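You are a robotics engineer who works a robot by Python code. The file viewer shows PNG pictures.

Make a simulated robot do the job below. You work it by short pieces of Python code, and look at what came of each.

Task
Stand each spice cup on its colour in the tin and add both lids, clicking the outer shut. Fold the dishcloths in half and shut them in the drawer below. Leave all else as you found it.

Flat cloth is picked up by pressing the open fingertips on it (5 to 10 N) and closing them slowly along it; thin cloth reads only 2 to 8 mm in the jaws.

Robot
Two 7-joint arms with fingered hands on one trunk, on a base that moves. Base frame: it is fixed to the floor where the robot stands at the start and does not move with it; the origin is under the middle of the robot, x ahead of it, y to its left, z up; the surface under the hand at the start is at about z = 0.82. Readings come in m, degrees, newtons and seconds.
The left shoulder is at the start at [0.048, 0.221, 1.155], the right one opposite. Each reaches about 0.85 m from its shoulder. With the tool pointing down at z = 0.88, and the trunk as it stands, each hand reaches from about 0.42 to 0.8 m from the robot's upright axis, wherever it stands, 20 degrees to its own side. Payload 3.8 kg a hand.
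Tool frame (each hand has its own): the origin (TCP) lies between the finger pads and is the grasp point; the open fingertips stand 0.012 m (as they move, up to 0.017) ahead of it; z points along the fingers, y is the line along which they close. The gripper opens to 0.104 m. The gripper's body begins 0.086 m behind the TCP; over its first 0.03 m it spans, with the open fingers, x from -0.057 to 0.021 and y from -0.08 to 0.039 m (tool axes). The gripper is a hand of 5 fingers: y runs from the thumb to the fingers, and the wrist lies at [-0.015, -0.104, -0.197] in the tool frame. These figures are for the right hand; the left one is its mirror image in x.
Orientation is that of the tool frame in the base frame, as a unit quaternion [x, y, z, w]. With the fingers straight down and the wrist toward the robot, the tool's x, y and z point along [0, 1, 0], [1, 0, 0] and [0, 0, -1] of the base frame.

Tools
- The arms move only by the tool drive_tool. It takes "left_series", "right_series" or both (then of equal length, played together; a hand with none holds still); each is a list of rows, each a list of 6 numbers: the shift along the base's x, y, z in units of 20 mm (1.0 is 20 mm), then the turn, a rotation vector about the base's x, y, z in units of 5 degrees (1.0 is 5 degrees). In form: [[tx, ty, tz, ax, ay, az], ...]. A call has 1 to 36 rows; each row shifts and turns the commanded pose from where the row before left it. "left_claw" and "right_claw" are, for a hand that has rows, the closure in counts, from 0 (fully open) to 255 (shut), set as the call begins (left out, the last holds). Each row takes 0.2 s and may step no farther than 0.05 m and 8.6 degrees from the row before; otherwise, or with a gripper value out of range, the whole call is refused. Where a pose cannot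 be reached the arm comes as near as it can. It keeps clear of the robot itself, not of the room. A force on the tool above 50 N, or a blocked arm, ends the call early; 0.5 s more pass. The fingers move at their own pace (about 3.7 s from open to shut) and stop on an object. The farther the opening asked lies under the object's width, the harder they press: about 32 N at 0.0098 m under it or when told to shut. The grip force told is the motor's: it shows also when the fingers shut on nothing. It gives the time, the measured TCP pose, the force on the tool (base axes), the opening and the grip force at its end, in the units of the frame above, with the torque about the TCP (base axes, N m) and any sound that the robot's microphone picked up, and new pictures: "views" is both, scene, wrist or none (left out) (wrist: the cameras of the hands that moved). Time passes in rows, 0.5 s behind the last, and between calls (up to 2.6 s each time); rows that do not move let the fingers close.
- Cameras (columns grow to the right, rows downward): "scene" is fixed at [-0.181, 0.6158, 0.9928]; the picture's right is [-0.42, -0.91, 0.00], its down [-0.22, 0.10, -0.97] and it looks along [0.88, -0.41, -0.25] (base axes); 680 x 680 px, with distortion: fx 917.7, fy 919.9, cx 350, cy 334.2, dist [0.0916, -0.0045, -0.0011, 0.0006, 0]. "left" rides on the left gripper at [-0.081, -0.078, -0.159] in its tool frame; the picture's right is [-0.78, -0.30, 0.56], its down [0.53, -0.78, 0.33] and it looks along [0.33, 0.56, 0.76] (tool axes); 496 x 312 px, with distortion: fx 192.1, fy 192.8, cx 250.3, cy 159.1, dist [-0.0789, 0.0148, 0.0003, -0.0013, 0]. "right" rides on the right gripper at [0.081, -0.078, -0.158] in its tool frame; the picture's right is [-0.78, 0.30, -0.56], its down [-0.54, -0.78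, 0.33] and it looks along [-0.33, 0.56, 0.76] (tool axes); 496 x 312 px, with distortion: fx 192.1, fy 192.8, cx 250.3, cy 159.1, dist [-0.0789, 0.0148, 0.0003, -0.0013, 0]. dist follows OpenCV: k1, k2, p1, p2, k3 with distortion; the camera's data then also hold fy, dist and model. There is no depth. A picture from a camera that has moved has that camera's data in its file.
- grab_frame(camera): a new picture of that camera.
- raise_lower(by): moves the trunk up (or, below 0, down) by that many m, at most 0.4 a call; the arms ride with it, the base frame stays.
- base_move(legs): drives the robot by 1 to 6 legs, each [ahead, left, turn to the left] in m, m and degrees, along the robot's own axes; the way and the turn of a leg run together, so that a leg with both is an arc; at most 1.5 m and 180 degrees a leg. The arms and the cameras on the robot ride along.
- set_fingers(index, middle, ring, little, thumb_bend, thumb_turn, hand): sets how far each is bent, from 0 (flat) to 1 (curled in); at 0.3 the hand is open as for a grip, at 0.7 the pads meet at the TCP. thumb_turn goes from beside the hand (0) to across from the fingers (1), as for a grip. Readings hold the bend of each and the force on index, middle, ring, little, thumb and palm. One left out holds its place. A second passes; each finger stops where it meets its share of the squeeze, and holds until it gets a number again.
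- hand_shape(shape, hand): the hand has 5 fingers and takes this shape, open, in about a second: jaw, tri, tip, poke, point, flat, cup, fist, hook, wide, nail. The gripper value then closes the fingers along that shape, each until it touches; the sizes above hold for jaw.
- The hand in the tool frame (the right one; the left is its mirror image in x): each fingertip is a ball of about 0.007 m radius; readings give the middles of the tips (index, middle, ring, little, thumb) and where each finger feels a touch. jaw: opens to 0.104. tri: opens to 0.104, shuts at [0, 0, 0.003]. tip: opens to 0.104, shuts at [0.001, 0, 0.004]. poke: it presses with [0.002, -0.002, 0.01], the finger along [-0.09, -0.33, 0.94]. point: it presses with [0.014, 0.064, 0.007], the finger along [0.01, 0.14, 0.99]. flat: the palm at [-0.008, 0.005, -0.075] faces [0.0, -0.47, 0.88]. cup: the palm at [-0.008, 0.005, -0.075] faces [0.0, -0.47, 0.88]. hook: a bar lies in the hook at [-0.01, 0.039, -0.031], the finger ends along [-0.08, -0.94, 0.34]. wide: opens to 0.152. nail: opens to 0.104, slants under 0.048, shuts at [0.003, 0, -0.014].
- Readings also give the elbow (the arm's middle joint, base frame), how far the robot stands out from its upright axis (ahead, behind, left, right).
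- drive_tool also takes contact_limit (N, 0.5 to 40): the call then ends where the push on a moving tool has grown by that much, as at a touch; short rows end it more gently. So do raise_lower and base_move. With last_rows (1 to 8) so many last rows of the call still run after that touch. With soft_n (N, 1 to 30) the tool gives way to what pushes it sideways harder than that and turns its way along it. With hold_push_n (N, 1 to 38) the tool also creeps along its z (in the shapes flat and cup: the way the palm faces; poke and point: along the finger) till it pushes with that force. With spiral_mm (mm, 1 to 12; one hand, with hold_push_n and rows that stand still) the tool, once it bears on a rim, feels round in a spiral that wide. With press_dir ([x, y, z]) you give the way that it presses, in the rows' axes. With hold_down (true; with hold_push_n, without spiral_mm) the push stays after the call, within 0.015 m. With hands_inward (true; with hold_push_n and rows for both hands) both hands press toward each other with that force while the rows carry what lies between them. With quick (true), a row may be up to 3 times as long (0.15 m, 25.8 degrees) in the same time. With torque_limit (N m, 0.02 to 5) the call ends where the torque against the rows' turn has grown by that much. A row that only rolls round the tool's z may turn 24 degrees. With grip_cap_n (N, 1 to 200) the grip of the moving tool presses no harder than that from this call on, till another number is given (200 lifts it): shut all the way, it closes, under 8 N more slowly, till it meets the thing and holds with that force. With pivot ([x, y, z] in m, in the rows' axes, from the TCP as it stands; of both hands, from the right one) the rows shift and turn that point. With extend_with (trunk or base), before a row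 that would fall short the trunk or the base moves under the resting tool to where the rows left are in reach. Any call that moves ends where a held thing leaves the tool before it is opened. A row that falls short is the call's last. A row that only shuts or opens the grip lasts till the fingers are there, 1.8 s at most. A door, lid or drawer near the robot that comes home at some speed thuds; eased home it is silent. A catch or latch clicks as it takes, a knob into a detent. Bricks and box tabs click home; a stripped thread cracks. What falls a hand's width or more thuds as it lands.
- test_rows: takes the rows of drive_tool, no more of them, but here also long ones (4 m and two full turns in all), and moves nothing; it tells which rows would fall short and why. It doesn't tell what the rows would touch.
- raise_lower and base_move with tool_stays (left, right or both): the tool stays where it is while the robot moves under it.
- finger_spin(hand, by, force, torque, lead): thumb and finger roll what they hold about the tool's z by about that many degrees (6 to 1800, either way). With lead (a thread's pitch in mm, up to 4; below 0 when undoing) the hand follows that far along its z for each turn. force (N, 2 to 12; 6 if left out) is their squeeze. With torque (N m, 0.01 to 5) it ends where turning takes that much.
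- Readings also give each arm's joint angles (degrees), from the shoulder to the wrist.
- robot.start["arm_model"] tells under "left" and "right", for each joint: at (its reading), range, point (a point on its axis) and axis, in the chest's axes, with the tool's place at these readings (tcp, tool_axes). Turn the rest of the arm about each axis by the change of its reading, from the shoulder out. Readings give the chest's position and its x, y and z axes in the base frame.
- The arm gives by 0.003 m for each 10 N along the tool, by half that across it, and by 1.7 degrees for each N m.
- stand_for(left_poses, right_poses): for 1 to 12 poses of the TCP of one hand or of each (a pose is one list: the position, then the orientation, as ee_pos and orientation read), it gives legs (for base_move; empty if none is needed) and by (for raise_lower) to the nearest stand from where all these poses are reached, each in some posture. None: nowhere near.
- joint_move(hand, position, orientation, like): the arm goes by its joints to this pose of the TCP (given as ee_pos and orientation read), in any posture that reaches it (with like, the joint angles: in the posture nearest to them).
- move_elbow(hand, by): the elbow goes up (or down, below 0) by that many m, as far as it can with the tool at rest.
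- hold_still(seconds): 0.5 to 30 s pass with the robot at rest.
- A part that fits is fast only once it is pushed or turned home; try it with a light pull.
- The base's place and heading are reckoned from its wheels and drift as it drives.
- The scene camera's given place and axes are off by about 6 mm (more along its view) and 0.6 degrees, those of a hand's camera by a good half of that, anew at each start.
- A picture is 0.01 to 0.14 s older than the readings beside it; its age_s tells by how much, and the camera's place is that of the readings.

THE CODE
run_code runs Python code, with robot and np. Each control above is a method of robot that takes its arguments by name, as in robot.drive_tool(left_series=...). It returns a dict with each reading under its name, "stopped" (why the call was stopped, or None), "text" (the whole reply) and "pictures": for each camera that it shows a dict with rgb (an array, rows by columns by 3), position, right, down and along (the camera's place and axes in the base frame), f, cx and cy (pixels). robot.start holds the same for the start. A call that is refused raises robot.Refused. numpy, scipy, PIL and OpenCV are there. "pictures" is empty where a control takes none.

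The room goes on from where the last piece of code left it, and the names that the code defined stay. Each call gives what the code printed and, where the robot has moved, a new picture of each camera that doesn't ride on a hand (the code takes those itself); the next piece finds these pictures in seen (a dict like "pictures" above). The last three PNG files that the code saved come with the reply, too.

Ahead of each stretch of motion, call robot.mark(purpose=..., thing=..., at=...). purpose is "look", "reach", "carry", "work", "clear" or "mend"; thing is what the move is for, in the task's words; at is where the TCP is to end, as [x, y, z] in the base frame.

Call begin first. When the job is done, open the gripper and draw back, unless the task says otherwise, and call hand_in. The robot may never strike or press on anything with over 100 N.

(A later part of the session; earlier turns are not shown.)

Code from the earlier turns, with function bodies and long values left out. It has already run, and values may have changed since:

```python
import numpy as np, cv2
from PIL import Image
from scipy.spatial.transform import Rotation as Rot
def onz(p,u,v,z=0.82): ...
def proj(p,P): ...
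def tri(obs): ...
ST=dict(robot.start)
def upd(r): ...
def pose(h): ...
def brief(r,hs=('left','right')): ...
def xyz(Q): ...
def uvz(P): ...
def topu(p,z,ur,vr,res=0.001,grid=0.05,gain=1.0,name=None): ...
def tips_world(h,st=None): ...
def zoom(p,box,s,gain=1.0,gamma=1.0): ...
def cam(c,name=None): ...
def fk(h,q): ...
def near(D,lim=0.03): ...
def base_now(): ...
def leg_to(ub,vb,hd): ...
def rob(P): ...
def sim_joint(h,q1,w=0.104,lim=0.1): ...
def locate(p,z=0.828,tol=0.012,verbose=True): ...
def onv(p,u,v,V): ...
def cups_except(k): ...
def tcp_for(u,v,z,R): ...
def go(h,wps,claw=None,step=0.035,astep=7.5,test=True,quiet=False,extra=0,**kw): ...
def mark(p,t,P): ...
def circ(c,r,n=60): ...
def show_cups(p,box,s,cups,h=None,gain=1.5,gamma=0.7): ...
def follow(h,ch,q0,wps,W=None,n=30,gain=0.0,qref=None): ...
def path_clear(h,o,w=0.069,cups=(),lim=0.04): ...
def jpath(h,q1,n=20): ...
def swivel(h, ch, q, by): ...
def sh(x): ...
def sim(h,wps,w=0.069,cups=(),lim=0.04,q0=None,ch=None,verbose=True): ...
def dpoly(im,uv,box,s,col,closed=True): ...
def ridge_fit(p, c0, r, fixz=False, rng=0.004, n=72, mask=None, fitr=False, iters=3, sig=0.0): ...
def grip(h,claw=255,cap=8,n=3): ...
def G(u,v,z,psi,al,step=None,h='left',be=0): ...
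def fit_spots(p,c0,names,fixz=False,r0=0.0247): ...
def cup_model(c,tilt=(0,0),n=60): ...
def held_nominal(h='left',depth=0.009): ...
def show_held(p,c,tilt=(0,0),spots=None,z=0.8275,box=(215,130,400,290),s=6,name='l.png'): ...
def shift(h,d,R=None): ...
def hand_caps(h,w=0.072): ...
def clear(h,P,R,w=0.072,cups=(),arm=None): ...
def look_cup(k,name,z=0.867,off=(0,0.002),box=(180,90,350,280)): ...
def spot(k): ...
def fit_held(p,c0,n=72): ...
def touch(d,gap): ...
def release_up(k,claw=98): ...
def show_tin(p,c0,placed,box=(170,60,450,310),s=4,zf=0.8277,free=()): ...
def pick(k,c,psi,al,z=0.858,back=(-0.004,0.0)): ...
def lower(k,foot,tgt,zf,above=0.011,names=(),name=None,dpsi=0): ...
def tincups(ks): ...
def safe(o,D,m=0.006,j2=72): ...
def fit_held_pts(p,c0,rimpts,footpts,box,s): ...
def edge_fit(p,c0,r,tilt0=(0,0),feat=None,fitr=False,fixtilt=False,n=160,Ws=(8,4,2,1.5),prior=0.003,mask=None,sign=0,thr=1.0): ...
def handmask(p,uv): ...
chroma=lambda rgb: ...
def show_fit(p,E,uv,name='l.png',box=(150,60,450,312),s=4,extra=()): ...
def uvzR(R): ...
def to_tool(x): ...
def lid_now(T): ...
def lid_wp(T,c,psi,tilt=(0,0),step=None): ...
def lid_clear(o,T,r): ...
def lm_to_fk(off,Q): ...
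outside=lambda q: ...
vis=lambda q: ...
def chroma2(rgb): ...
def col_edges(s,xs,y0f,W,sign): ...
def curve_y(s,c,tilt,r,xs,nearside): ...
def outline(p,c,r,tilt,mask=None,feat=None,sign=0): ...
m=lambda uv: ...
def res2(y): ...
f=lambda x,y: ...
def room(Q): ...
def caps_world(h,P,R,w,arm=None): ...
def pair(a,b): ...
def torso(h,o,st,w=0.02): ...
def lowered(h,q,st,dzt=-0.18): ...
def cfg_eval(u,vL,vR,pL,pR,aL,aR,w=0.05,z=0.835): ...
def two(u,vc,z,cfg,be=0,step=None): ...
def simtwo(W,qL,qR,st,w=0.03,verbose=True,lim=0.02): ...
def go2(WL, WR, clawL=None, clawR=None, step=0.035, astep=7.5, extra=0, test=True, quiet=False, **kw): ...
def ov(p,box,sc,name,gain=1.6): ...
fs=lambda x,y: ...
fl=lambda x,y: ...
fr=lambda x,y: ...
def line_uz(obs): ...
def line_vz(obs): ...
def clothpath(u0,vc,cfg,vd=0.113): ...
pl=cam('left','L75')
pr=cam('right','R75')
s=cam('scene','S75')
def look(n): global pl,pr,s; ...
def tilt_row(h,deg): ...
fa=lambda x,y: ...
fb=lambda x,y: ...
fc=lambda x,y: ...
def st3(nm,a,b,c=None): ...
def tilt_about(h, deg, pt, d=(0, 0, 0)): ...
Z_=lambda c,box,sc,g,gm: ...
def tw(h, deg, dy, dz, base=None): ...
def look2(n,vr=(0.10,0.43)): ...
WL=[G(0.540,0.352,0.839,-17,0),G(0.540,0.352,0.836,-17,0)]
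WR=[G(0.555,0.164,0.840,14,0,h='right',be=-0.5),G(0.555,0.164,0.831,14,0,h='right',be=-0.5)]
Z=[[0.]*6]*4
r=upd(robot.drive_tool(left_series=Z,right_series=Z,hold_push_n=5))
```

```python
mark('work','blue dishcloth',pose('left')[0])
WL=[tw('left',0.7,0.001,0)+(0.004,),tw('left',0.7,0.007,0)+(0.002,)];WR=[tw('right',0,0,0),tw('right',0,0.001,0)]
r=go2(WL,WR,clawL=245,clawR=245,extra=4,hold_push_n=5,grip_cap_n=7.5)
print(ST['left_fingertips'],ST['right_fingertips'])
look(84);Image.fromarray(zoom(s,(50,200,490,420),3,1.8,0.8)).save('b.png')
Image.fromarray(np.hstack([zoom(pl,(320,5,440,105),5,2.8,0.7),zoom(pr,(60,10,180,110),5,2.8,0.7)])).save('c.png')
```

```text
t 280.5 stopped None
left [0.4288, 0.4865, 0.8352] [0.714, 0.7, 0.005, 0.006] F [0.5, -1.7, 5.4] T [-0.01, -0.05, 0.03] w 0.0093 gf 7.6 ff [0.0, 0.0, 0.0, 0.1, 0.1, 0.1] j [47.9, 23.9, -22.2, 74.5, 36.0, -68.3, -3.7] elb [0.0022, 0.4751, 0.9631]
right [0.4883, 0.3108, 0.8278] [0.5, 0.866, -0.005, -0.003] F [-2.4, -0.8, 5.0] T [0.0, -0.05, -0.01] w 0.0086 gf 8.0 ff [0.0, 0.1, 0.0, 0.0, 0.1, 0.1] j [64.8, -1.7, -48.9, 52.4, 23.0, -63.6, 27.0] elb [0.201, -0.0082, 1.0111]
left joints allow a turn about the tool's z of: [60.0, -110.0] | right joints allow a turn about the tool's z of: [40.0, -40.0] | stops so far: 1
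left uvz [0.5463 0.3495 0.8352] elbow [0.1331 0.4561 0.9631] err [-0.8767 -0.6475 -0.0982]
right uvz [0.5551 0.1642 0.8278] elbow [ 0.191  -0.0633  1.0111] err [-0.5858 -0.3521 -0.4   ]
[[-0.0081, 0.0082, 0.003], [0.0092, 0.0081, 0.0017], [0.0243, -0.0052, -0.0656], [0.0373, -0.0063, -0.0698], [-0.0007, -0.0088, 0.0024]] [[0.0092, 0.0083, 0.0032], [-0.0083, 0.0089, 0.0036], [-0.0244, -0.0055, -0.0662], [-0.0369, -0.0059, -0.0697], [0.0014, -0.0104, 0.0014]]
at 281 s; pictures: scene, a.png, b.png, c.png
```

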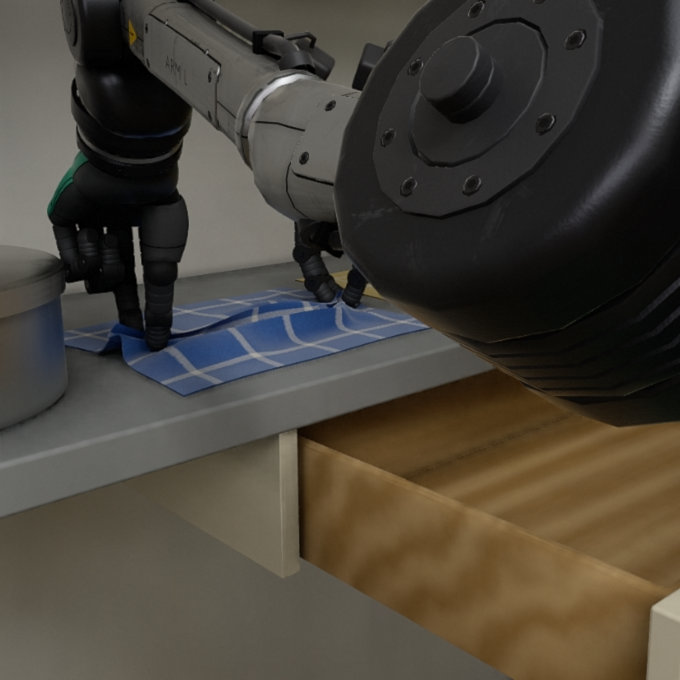

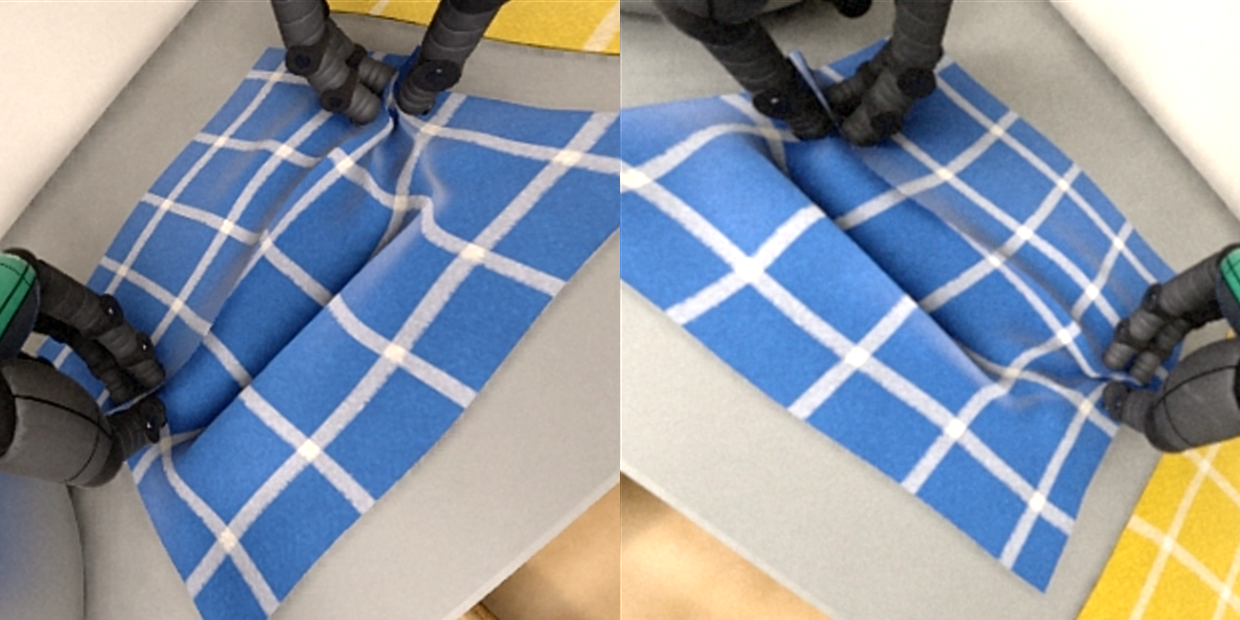

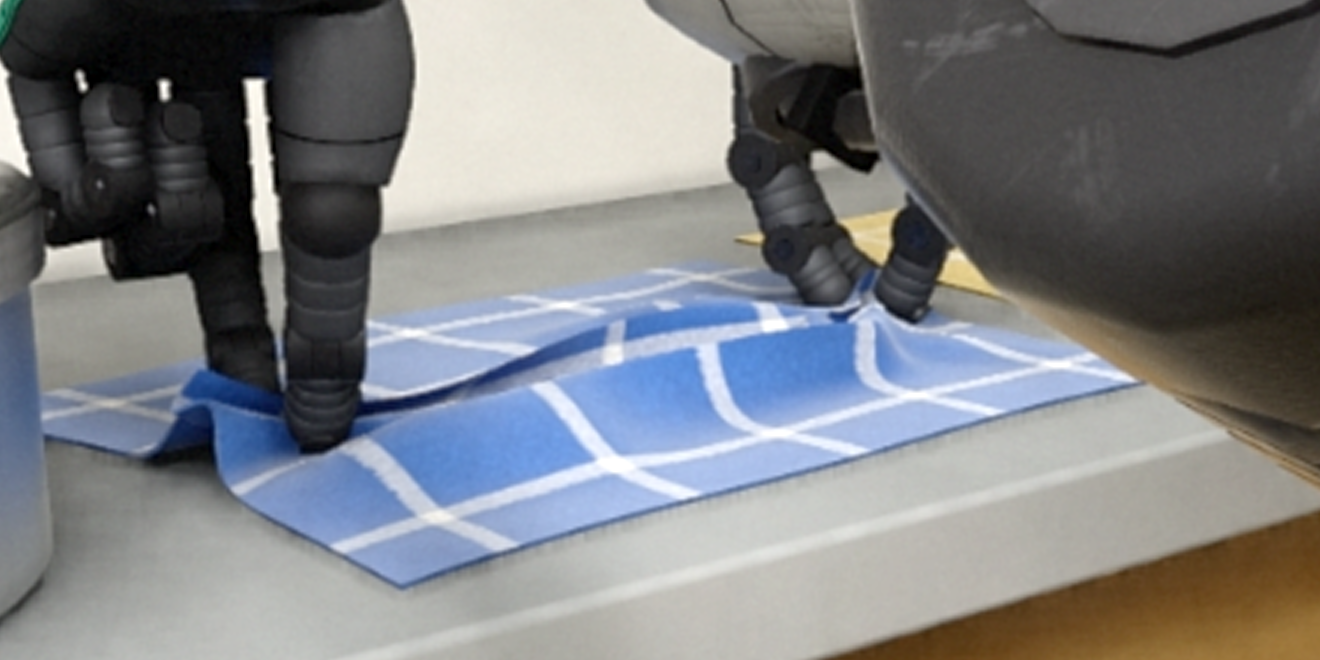

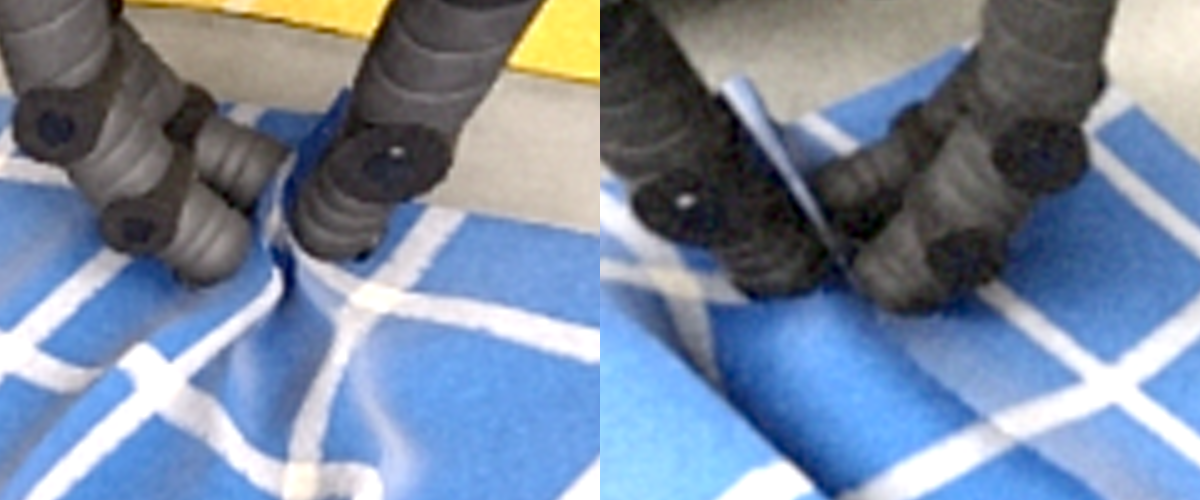

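```python
mark('work','blue dishcloth',pose('left')[0]+xyz([-0.02,0,0.06]))
WL=[shift('left',[0,0,0.012])+(0.004,),shift('left',[-0.012,0,0.055])+(0.011,)];WR=[shift('right',[0,0,0.012]),shift('right',[-0.02,-0.001,0.055])]
r=go2(WL,WR)
print(ST['left_fingertips'],ST['right_fingertips'])
look(85);Image.fromarray(zoom(s,(50,150,490,420),3,1.8,0.8)).save('b.png')
```

```text
t 282.6 stopped None
left [0.4177, 0.4843, 0.8869] [0.714, 0.7, 0.004, 0.005] F [0.1, -0.6, -0.3] T [0.02, -0.04, 0.01] w 0.0081 gf 7.3 ff [0.0, 0.0, 0.0, 0.0, 0.0, 0.1] j [49.6, 25.9, -20.9, 81.7, 37.0, -76.3, -0.8] elb [0.0009, 0.485, 0.9721]
right [0.4698, 0.3052, 0.8795] [0.501, 0.866, -0.005, -0.003] F [-0.7, -0.2, -0.6] T [0.09, -0.1, 0.01] w 0.0084 gf 7.6 ff [0.0, 0.0, 0.1, 0.0, 0.1, 0.0] j [64.6, 1.6, -47.5, 65.2, 23.2, -73.9, 29.2] elb [0.207, -0.025, 1.0101]
left joints allow a turn about the tool's z of: [70.0, -120.0] | right joints allow a turn about the tool's z of: [60.0, -60.0] | stops so far: 1
left uvz [0.535  0.3504 0.8869] elbow [0.1345 0.466  0.9721] err [ 0.7236  0.9448 -3.3   ]
right uvz [0.5357 0.1639 0.8795] elbow [ 0.1921 -0.0811  1.0101] err [ 0.6731  0.7162 -3.3   ]
[[-0.0079, 0.0066, 0.0025], [0.0087, 0.0087, 0.0026], [0.025, -0.0041, -0.0652], [0.0373, -0.0063, -0.0698], [-0.0008, -0.0067, 0.0009]] [[0.0092, 0.0083, 0.0032], [-0.0083, 0.0089, 0.0036], [-0.0255, -0.0043, -0.0664], [-0.0368, -0.0048, -0.0701], [0.0006, -0.0083, 0.0023]]
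at 283 s; pictures: scene, a.png, b.png
```

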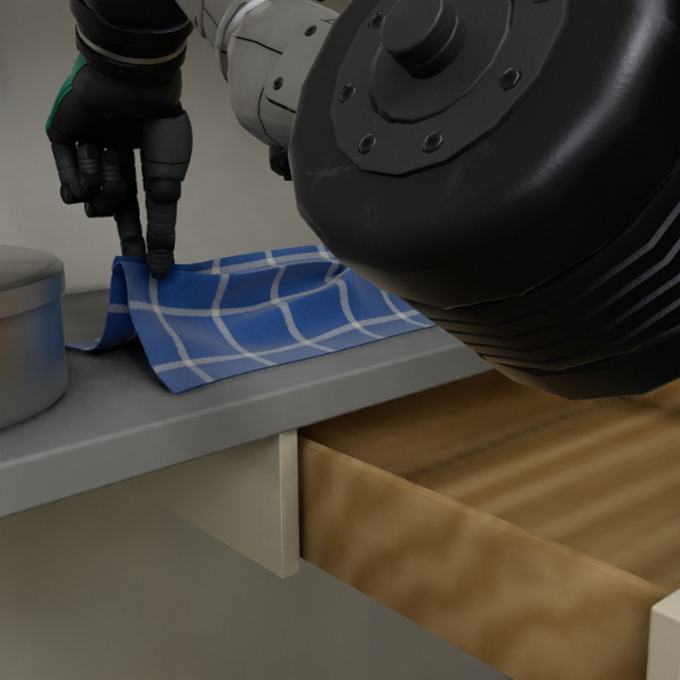

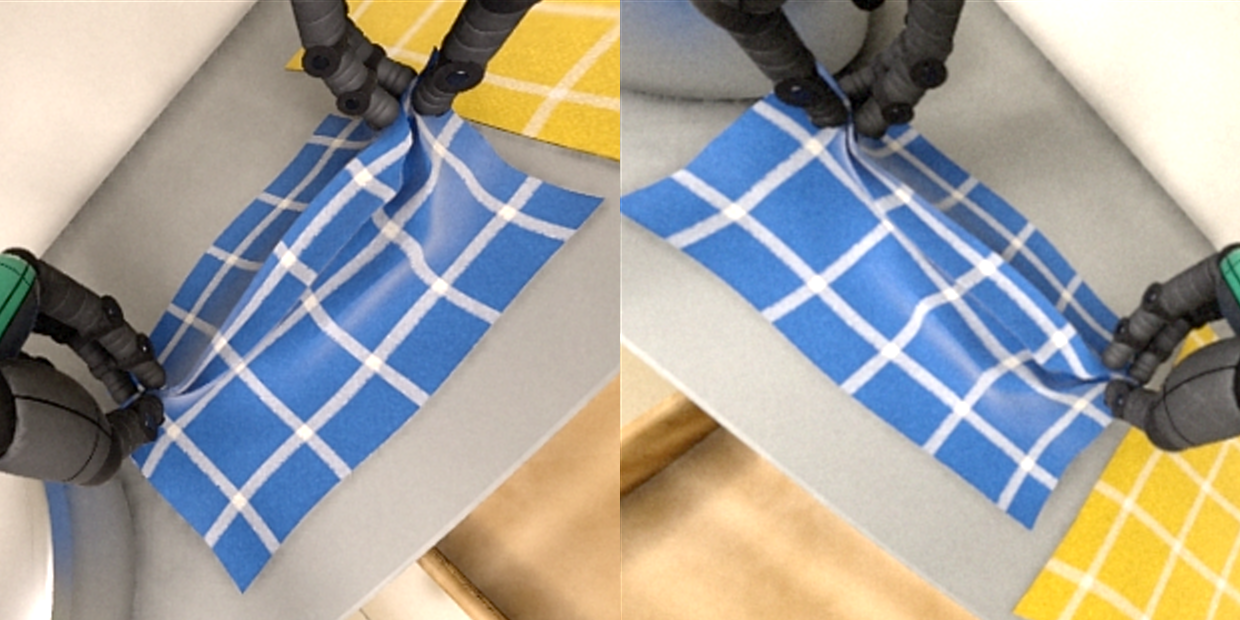

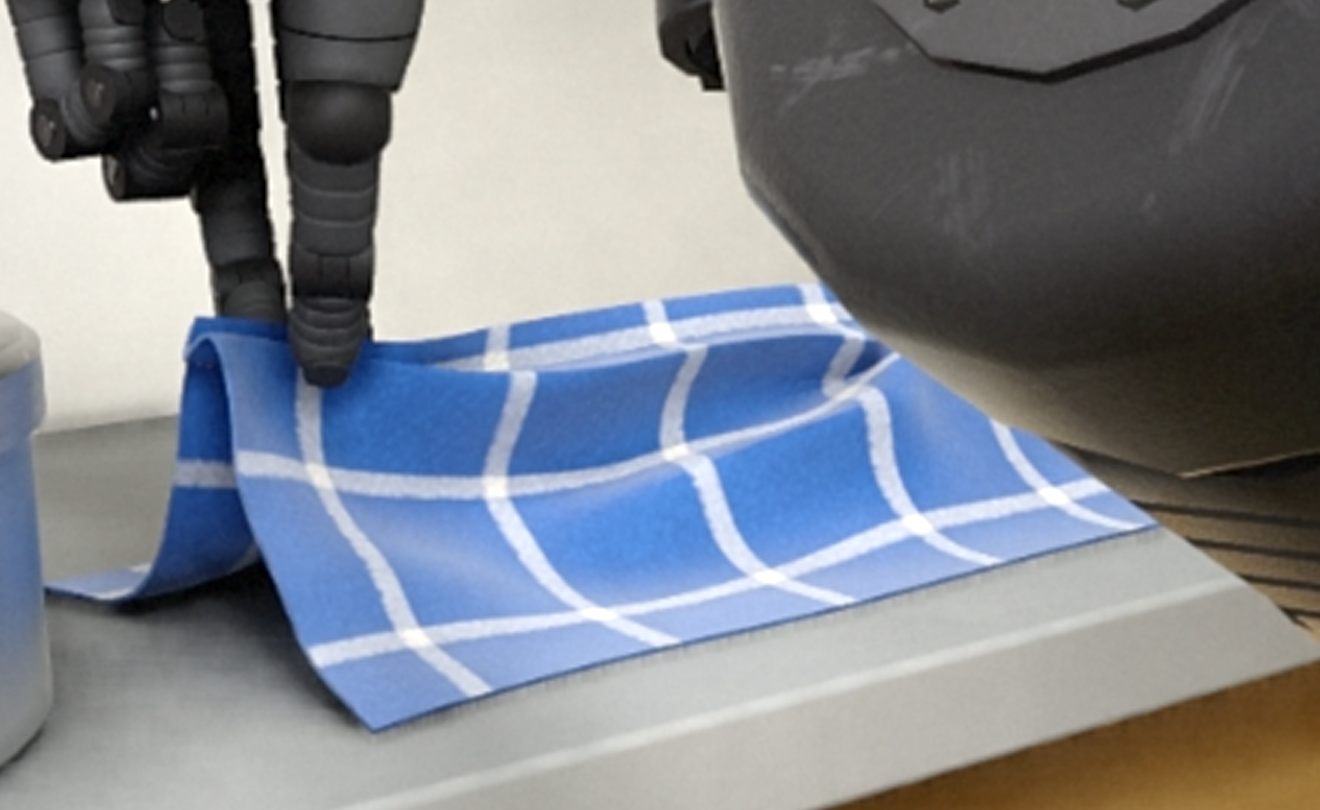

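```python
DZR=-0.0074
def held(u,vc,z,cfg,be=0,step=None):
    dL,dR,pL,pR=cfg[:4]
    return G(u,vc+dL,z,pL,0,step=step,h='left',be=be),G(u-0.001,vc+dR,z+DZR,pR,0,step=step,h='right',be=be)
HB=(0.3504-0.266,0.1630-0.266,-17,14)
W=[held(0.515,0.266,0.925,HB,step=0.02),held(0.47,0.262,0.956,HB,step=0.025),held(0.41,0.22,0.958,HB,step=0.03),held(0.378,0.135,0.935,HB,step=0.03),held(0.374,0.114,0.895,HB,step=0.025),held(0.374,0.114,0.865,HB,step=0.018)]
out=simtwo(W,ST['left_joint angles'],ST['right_joint angles'],None,w=0.008,verbose=False,lim=0.04)
mark('carry','blue dishcloth',held(0.265,0.114,0.738,HB)[0][0])
r=go2([w[0] for w in W],[w[1] for w in W])
look(86)
```

```text
left err 0.0000 j2max 31 j2min 23 j4 82..121 j6min -99 {} torso (0.3, 'elbow', array([0.07, 0.45, 0.92]))
  right err 0.0000 j2max 36 j2min 2 j4 66..123 j6min -98 {'counter': (0.0366, 'index', 59)} torso (0.298, 'elbow', array([ 0.19, -0.08,  1.01]))
  pair (0.02, 'camera', 'camera')
t 286.4 stopped None
left [0.3043, 0.2933, 0.8683] [0.714, 0.7, 0.001, 0.0] F [0.3, -0.9, 0.1] T [0.03, 0.01, 0.02] w 0.0081 gf 7.0 ff [0.0, 0.0, 0.0, 0.0, 0.1, 0.1] j [32.7, 24.5, -34.6, 118.9, 20.9, -88.7, 27.5] elb [-0.0539, 0.457, 0.9161]
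right [0.3565, 0.113, 0.8617] [0.501, 0.866, 0.001, 0.001] F [-0.6, 0.2, -0.3] T [0.06, -0.07, 0.01] w 0.0084 gf 7.6 ff [0.1, 0.0, 0.0, 0.1, 0.0, 0.1] j [36.0, 39.0, -38.7, 121.0, 29.2, -82.1, 36.1] elb [0.1392, -0.2341, 0.954]
left joints allow a turn about the tool's z of: [210.0, -50.0] | right joints allow a turn about the tool's z of: [50.0, -210.0] | stops so far: 1
left uvz [0.3734 0.1981 0.8683] elbow [0.0742 0.4542 0.9161] err [-0.6436 -0.3384 -0.7   ]
right uvz [0.3738 0.0104 0.8617] elbow [ 0.0693 -0.2634  0.954 ] err [ 0.8368 -0.6421  0.1   ]
at 286 s; pictures: scene, a.png
```

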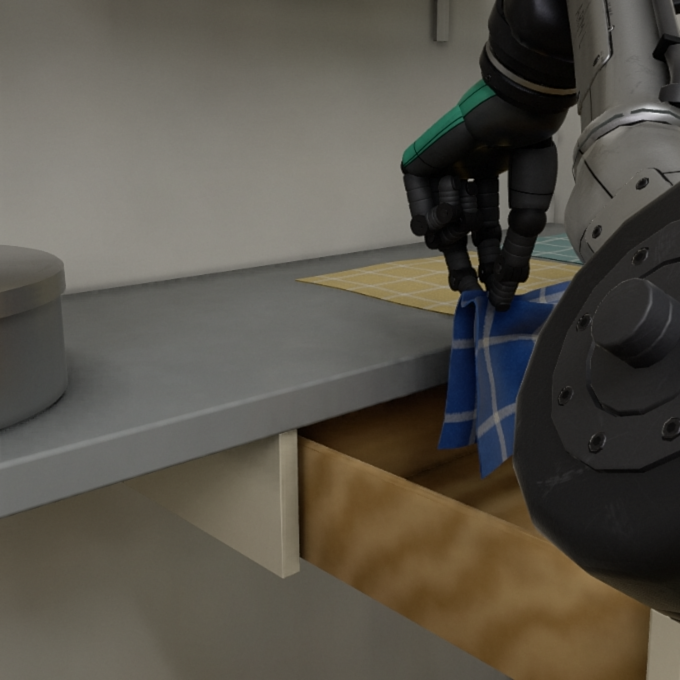

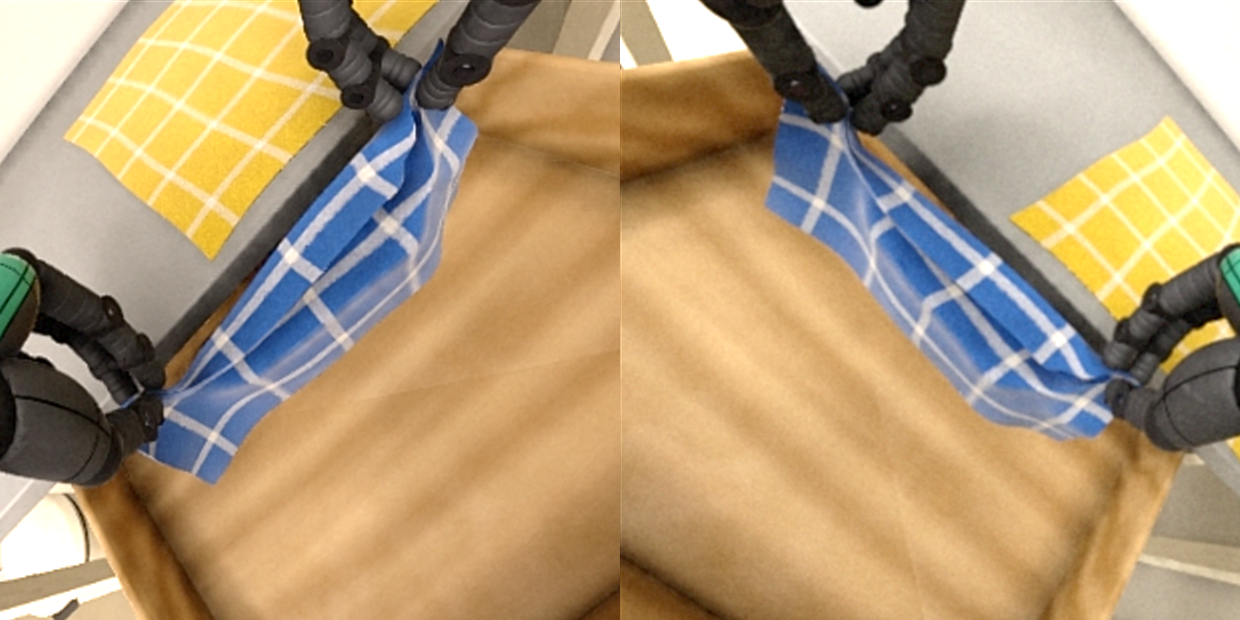

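```python
fa=lambda x,y:(180+x/2,y/2);fb=lambda x,y:((x-620)/2,y/2)
X,e=tri([(pl,*fa(217,483)),(s,484,478)]);print('near-left corner',uvz(X),e)
print('far-left corner',uvz(onv(s,440,450,uvz(X)[1])))
for nm,a,b in(('edge col1',(287,398),(865,281)),('edge col2',(352,346),(918,340)),('edge col3',(419,290),(973,408))):
    X,e=tri([(pl,*fa(*a)),(pr,*fb(*b))]);print(nm,uvz(X),e)
for z in(0.755,0.765):print([uvz(onz(pl,*fa(*a),z)) for a in((237,452),(287,398),(352,346),(419,290),(440,260),(447,210))])
Image.fromarray(zoom(s,(400,230,600,500),4,2.0,0.8)).save('b.png')
```

```text
near-left corner [0.3469 0.2316 0.7627] [0.0002182798995367191, 0.00021827989953661928]
far-left corner [0.3844 0.2316 0.7704]
edge col1 [0.3549 0.1575 0.7599] [0.0005173316259809244, 0.0005173316259809823]
edge col2 [0.3473 0.1054 0.7676] [0.00037043128712771657, 0.0003704312871275662]
edge col3 [0.3458 0.0474 0.7465] [0.0006693179606414999, 0.0006693179606414591]
[array([0.3549, 0.2089, 0.755 ]), array([0.3569, 0.1577, 0.755 ]), array([0.3503, 0.1037, 0.755 ]), array([0.3443, 0.0502, 0.755 ]), array([0.3475, 0.027 , 0.755 ]), array([ 0.3659, -0.0045,  0.755 ])]
[array([0.352 , 0.2065, 0.765 ]), array([0.354 , 0.1572, 0.765 ]), array([0.3477, 0.1051, 0.765 ]), array([0.3419, 0.0536, 0.765 ]), array([0.345 , 0.0313, 0.765 ]), array([0.3626, 0.0009, 0.765 ])]
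at 286 s; pictures: b.png
```

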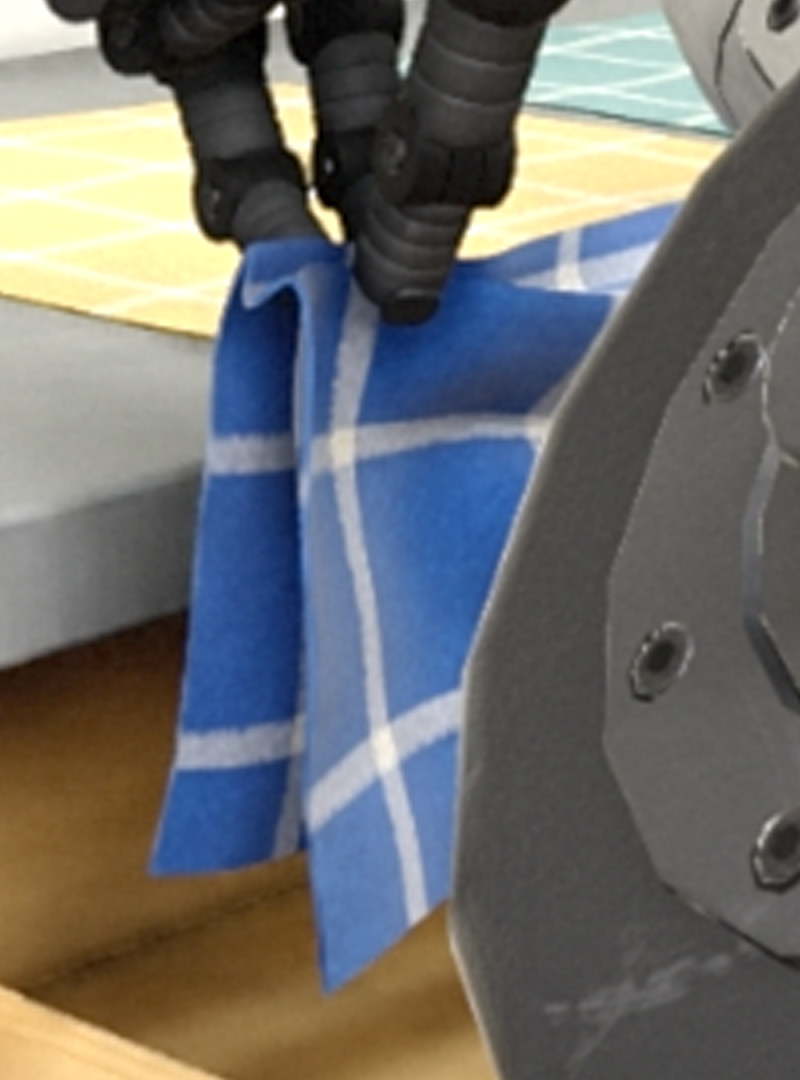

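```python
LAY=[(0.388,0.845),(0.388,0.831),(0.36,0.822),(0.33,0.808),(0.30,0.785),(0.275,0.76),(0.254,0.738)]
W=[held(u,0.114,z,HB,step=0.018) for u,z in LAY]
out=simtwo(W,ST['left_joint angles'],ST['right_joint angles'],None,w=0.008,verbose=False,lim=0.04)
mark('carry','blue dishcloth',W[-1][0][0])
r=go2([w[0] for w in W],[w[1] for w in W])
look(87)
```

```text
left err 0.0000 j2max 35 j2min 24 j4 114..128 j6min -88 {'counter': (0.0094, 'index', 19), 'dfront': (0.0285, 'thumb', 69), 'dfloor': (0.011, 'thumb', 69)} torso (0.237, 'forearm', array([0.09, 0.33, 0.93]))
  right err 0.0000 j2max 48 j2min 38 j4 116..130 j6min -82 {'door': (0.037, 'elbow', 69), 'counter': (0.0073, 'index', 19), 'dfront': (0.0255, 'thumb', 69), 'dfloor': (0.0036, 'thumb', 69)} torso (0.249, 'camera', array([0.15, 0.07, 0.9 ]))
  pair (0.02, 'camera', 'camera')
t 289.8 stopped None
left [0.1899, 0.261, 0.7428] [0.711, 0.703, 0.0, 0.0] F [0.3, -0.8, 0.1] T [0.04, 0.01, 0.02] w 0.0081 gf 7.7 ff [0.0, 0.0, 0.0, 0.0, 0.0, 0.0] j [6.1, 34.2, -41.6, 128.5, 2.3, -71.9, 37.3] elb [-0.1829, 0.4629, 0.8991]
right [0.2396, 0.0805, 0.7345] [0.5, 0.866, 0.001, 0.001] F [-0.5, 0.1, -0.5] T [0.07, -0.06, 0.01] w 0.0083 gf 7.7 ff [0.1, 0.1, 0.0, 0.0, 0.0, 0.0] j [10.5, 48.5, -46.3, 130.1, 6.0, -66.3, 49.4] elb [0.0501, -0.2959, 0.944]
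left joints allow a turn about the tool's z of: [240.0, -80.0] | right joints allow a turn about the tool's z of: [90.0, -240.0] | stops so far: 1
left uvz [0.2545 0.1985 0.7428] elbow [-0.0482  0.4954  0.8991] err [0.4849 0.1458 0.8   ]
right uvz [0.2525 0.0113 0.7345] elbow [-0.0334 -0.2982  0.944 ] err [-0.4929  0.3389 -0.1   ]
at 290 s; pictures: scene, a.png
```

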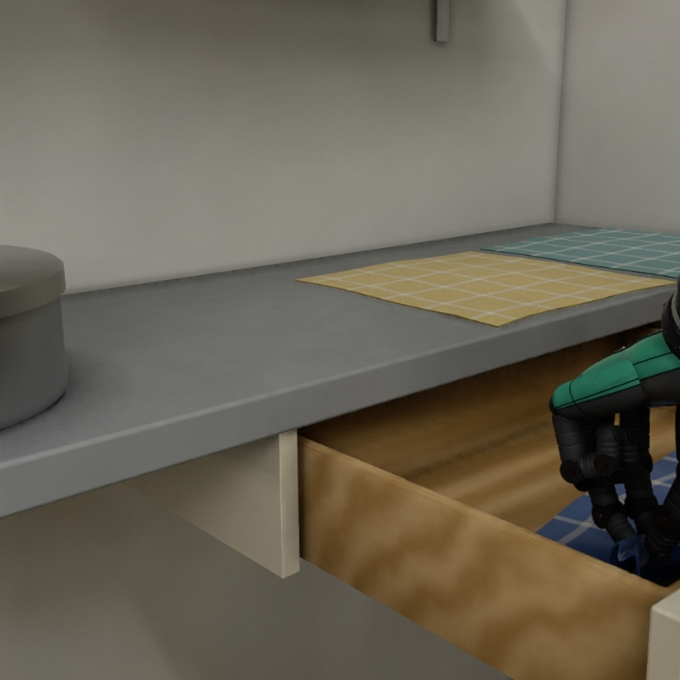

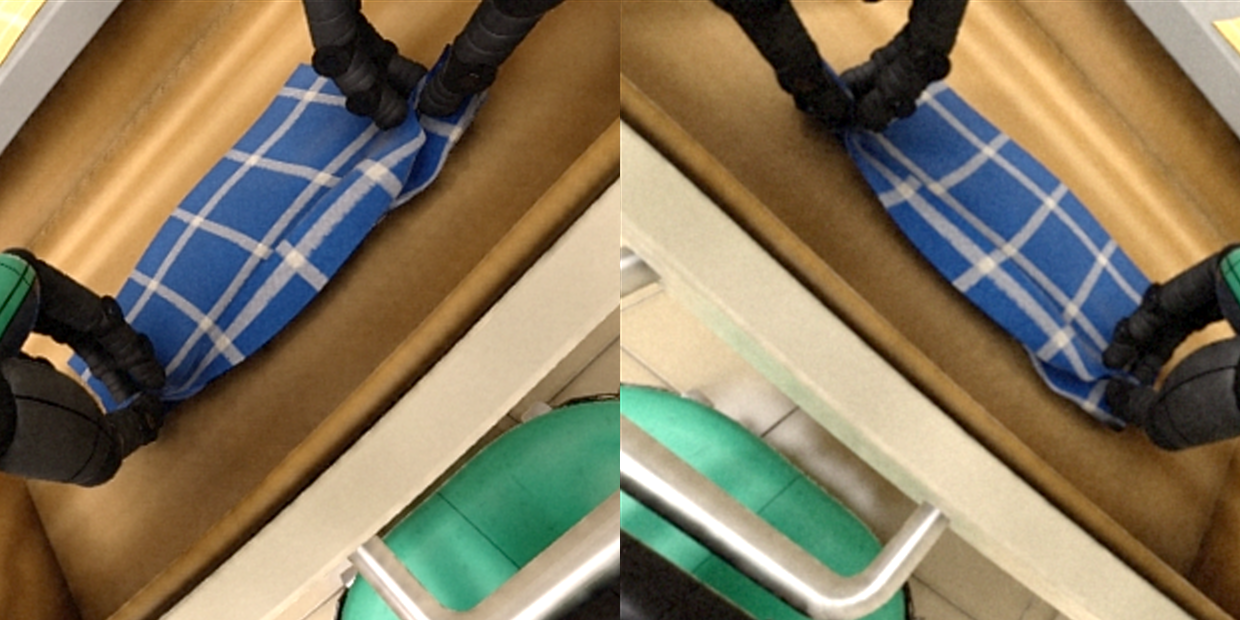

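```python
def dview(z=0.724,ur=(0.16,0.46),vr=(-0.10,0.33),g=2.0,name='c.png',res=0.0006):
    Image.fromarray(np.vstack([topu(pl,z-0.002,ur,vr,res=res,grid=0.05,gain=g),topu(pr,z-0.004,ur,vr,res=res,grid=0.05,gain=g)])).save(name)
dview()
Image.fromarray(np.hstack([zoom(pl,(340,10,450,130),5,3,0.7),zoom(pr,(180,130,290,250),5,3,0.7)])).save('b.png')
```

```text
at 290 s; pictures: c.png, b.png
```

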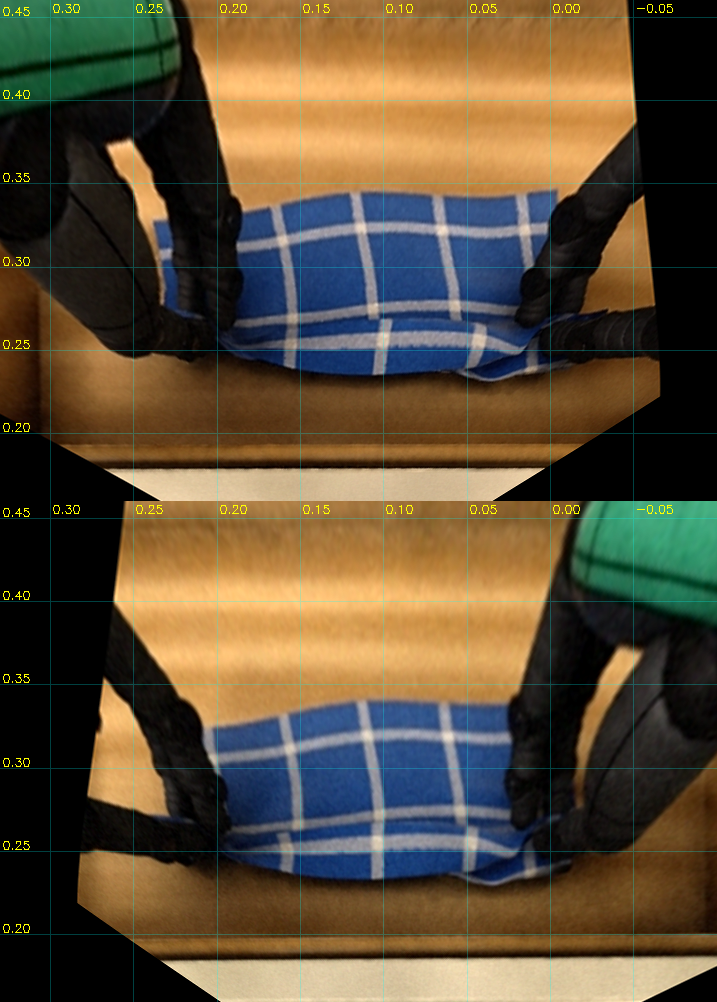

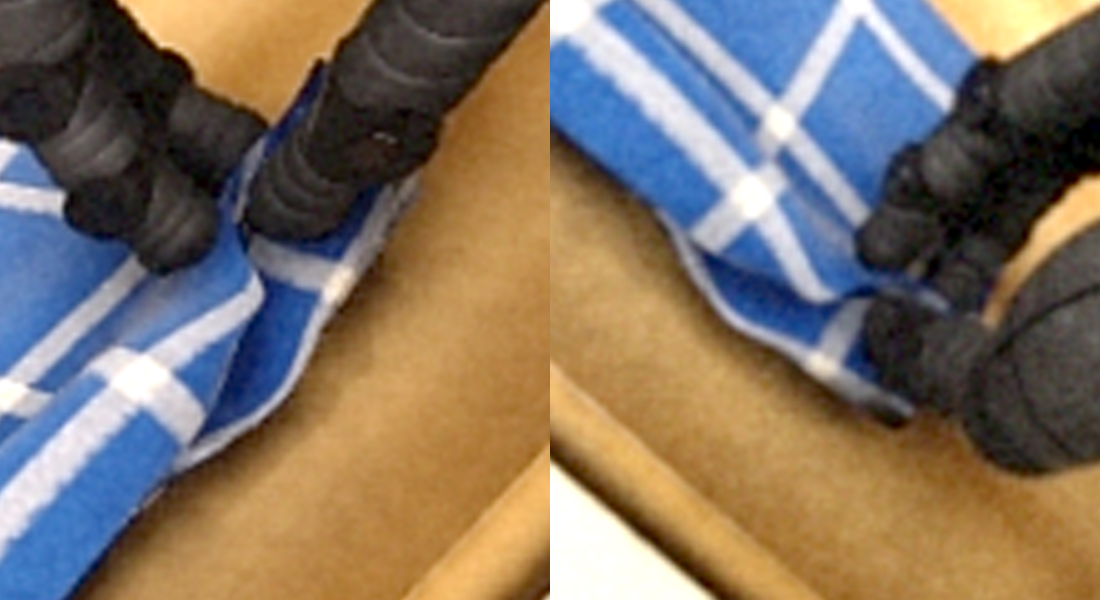

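```python
sa=np.mean([cam('scene')['rgb'].astype(float) for _ in range(4)],0)
box=(520,430,680,610);im=zoom({'rgb':sa},box,6,3.5,0.6)
for t in proj(s,tips_world('left')[[0,1,4]]):cv2.circle(im,(int((t[0]-box[0])*6),int((t[1]-box[1])*6)),int(0.007/0.56*918*6),(255,0,0),1)
Image.fromarray(im).save('a.png');print(uvz(tips_world('left'))[[0,1,4]])
```

```text
[[0.2585 0.1891 0.7403]
 [0.2653 0.2044 0.7402]
 [0.2478 0.1997 0.7419]]
at 290 s; pictures: a.png
```

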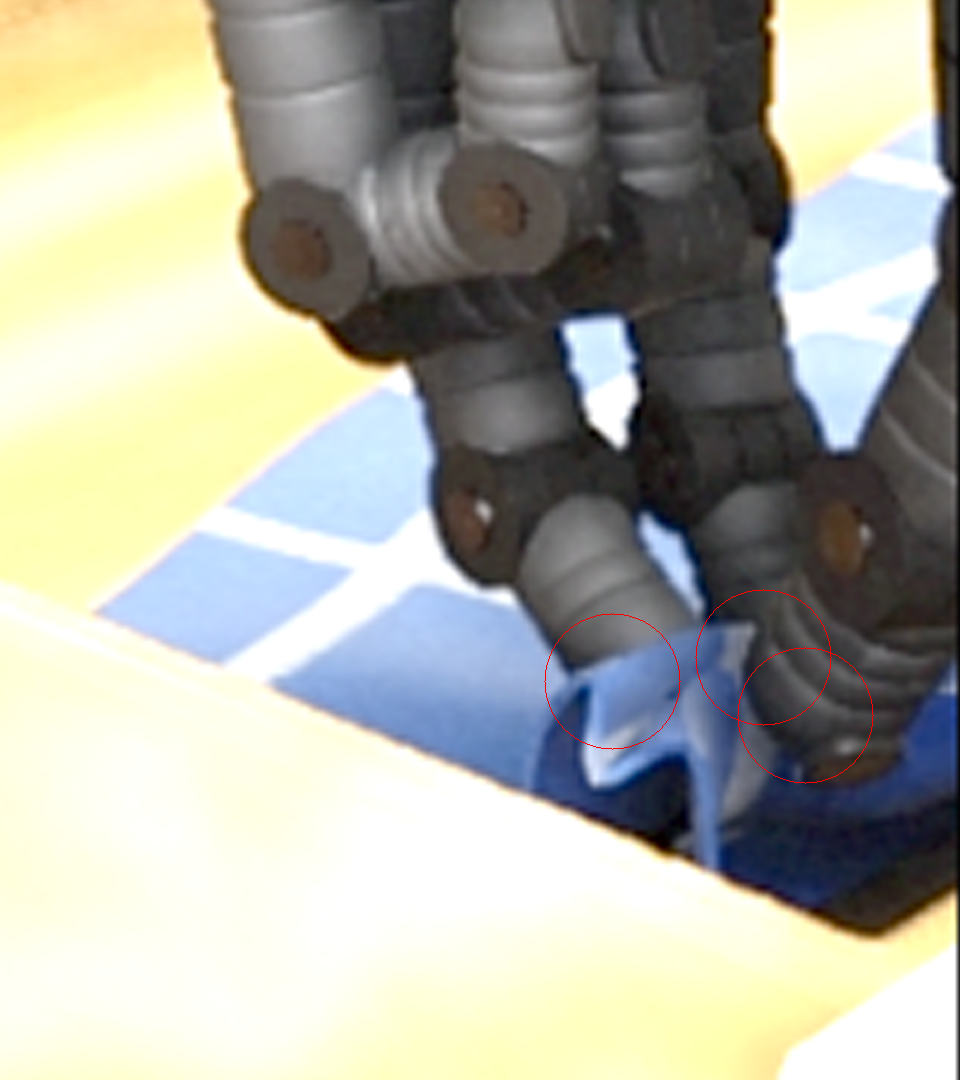

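```python
WL=[G(0.243,0.1985,0.7365,-17,0,be=-6)];WR=[G(0.235,0.010,0.7375+DZR,14,0,h='right',be=-7)]
out=simtwo([(WL[0],WR[0])],ST['left_joint angles'],ST['right_joint angles'],None,w=0.026,verbose=False,lim=0.04)
mark('carry','blue dishcloth',WL[0][0])
r=go2(WL,WR,step=0.005,contact_limit=4)
look(88);dview()
```

```text
left err 0.0000 j2max 34 j2min 33 j4 128..128 j6min -78 {'dfront': (0.0244, 'thumb', 9), 'dfloor': (0.0079, 'index', 9)} torso (0.236, 'forearm', array([0.09, 0.33, 0.93]))
  right err 0.0000 j2max 48 j2min 47 j4 130..130 j6min -73 {'door': (0.0364, 'elbow', 0), 'dfront': (0.0167, 'thumb', 9), 'dfloor': (0.0012, 'index', 9)} torso (0.248, 'camera', array([0.15, 0.07, 0.9 ]))
  pair (0.011, 'camera', 'camera')
t 291.1 stopped None
left [0.1789, 0.2576, 0.7405] [0.713, 0.699, -0.035, -0.036] F [0.6, -0.9, 0.2] T [0.02, 0.04, 0.01] w 0.008 gf 7.4 ff [0.0, 0.0, 0.0, 0.0, 0.0, 0.0] j [8.3, 32.6, -41.8, 127.7, 6.8, -78.1, 35.4] elb [-0.1718, 0.459, 0.896]
right [0.224, 0.075, 0.7349] [0.499, 0.864, -0.053, -0.032] F [-0.7, 0.5, -0.3] T [0.04, -0.08, -0.01] w 0.008 gf 7.4 ff [0.0, 0.1, 0.1, 0.1, 0.0, 0.0] j [12.9, 47.4, -46.2, 130.3, 13.8, -73.2, 46.7] elb [0.0578, -0.29, 0.9422]
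left joints allow a turn about the tool's z of: [230.0, -80.0] | right joints allow a turn about the tool's z of: [80.0, -230.0] | stops so far: 1
left uvz [0.243  0.1983 0.7405] elbow [-0.0386  0.4886  0.896 ] err [-0.4259 -0.0683  0.0219]
right uvz [0.236  0.0104 0.7349] elbow [-0.0244 -0.2947  0.9422] err [0.5224 0.2339 0.8298]
at 291 s; pictures: scene, a.png, c.png
```

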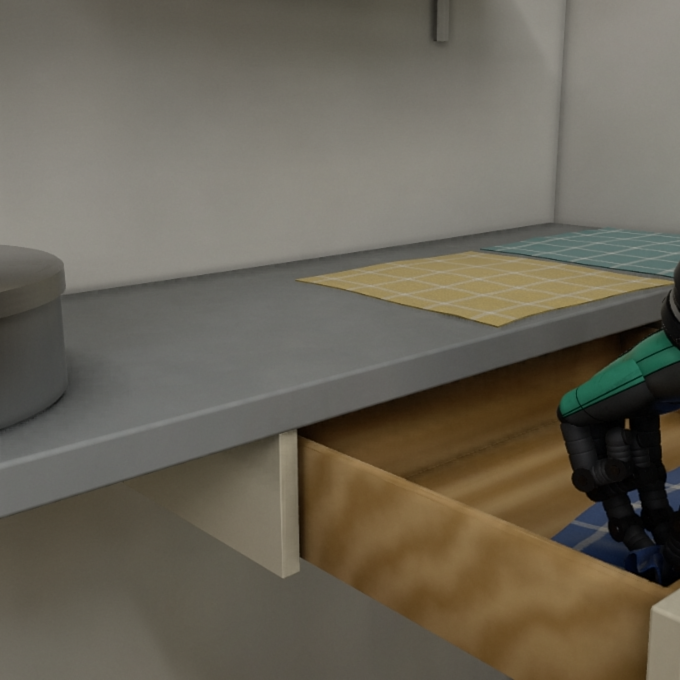

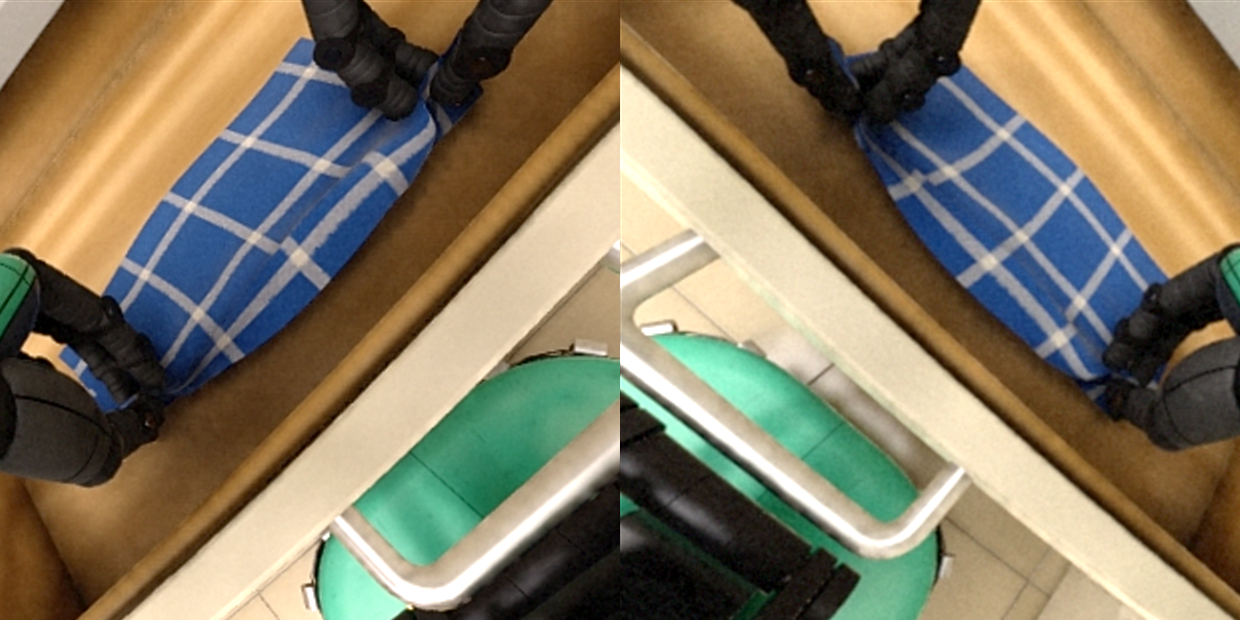

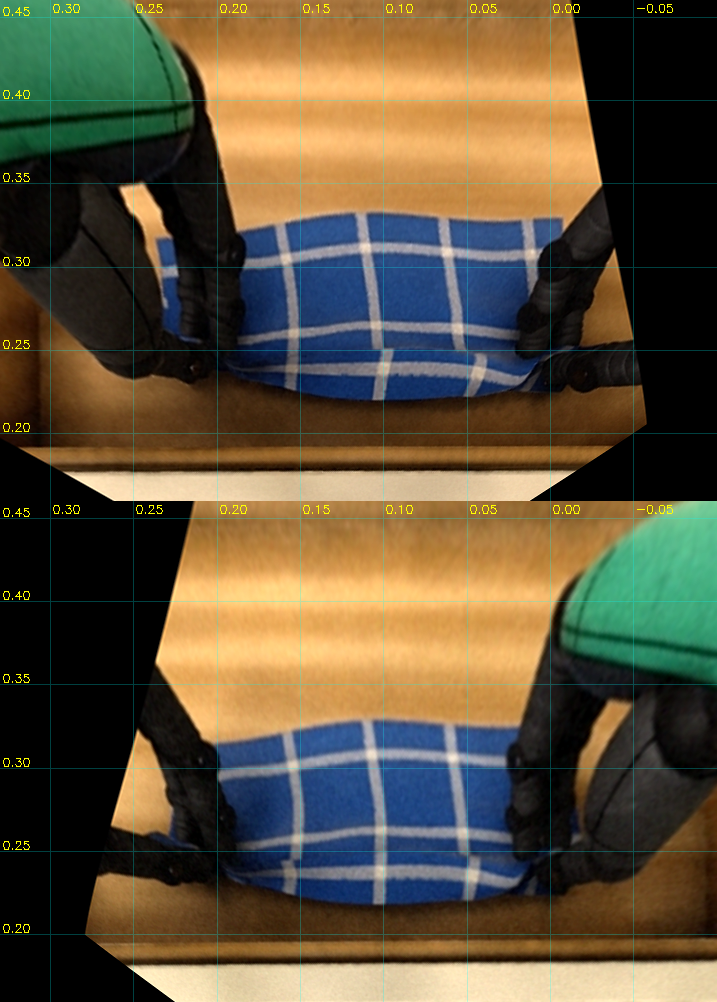

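```python
WL=[G(0.239,0.199,0.7365,-17,0,be=-6,step=0.001),G(0.232,0.200,0.746,-17,0,be=-5,step=0.006),G(0.233,0.201,0.77,-17,0,be=-2,step=0.013),G(0.27,0.20,0.80,-17,0,step=0.025)]
WR=[G(0.232,0.010,0.7375+DZR,14,0,h='right',be=-7),G(0.227,0.008,0.747+DZR,14,0,h='right',be=-6),G(0.229,0.005,0.771+DZR,14,0,h='right',be=-2),G(0.27,-0.002,0.80+DZR,15,0,h='right')]
out=simtwo(list(zip(WL,WR)),ST['left_joint angles'],ST['right_joint angles'],None,w=0.03,verbose=False,lim=0.04)
mark('clear','blue dishcloth',WL[-1][0])
r=go2(WL,WR,clawL=181,clawR=181)
look(89);dview()
```

```text
left err 0.0001 j2max 35 j2min 33 j4 128..135 j6min -82 {'dfront': (0.0153, 'thumb', 19), 'dfloor': (0.0077, 'index', 9)} torso (0.226, 'camera', array([0.13, 0.14, 0.94]))
  right err 0.0001 j2max 52 j2min 47 j4 130..138 j6min -73 {'door': (0.0222, 'elbow', 32), 'dfront': (0.0089, 'thumb', 19), 'dfloor': (0.0009, 'index', 9)} torso (0.232, 'camera', array([0.13, 0.07, 0.94]))
  pair (0.011, 'camera', 'camera')
t 293.7 stopped None
left [0.2046, 0.267, 0.8037] [0.713, 0.701, 0.0, -0.002] F [0.0, -0.2, -0.1] T [0.04, -0.02, 0.02] w 0.0277 gf 0.1 ff [0.0, 0.1, 0.0, 0.1, 0.0, 0.0] j [12.8, 33.1, -38.8, 133.5, 9.4, -82.2, 34.9] elb [-0.153, 0.4678, 0.9009]
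right [0.2603, 0.0718, 0.7964] [0.492, 0.871, -0.003, 0.0] F [-0.5, -0.1, -0.4] T [0.03, -0.08, -0.01] w 0.0305 gf 0.1 ff [0.1, 0.1, 0.1, 0.2, 0.0, 0.1] j [15.6, 51.7, -40.2, 135.8, 18.2, -72.8, 45.1] elb [0.071, -0.3042, 0.9621]
left joints allow a turn about the tool's z of: [240.0, -70.0] | right joints allow a turn about the tool's z of: [80.0, -230.0] | stops so far: 1
left uvz [0.2703 0.2003 0.8037] elbow [-0.0181  0.4919  0.9009] err [ 0.2693  0.2615 -0.3   ]
right uvz [ 0.27   -0.0027  0.7964] elbow [-0.0156 -0.312   0.9621] err [ 0.0072 -0.7298 -0.2   ]
at 294 s; pictures: scene, a.png, c.png
```

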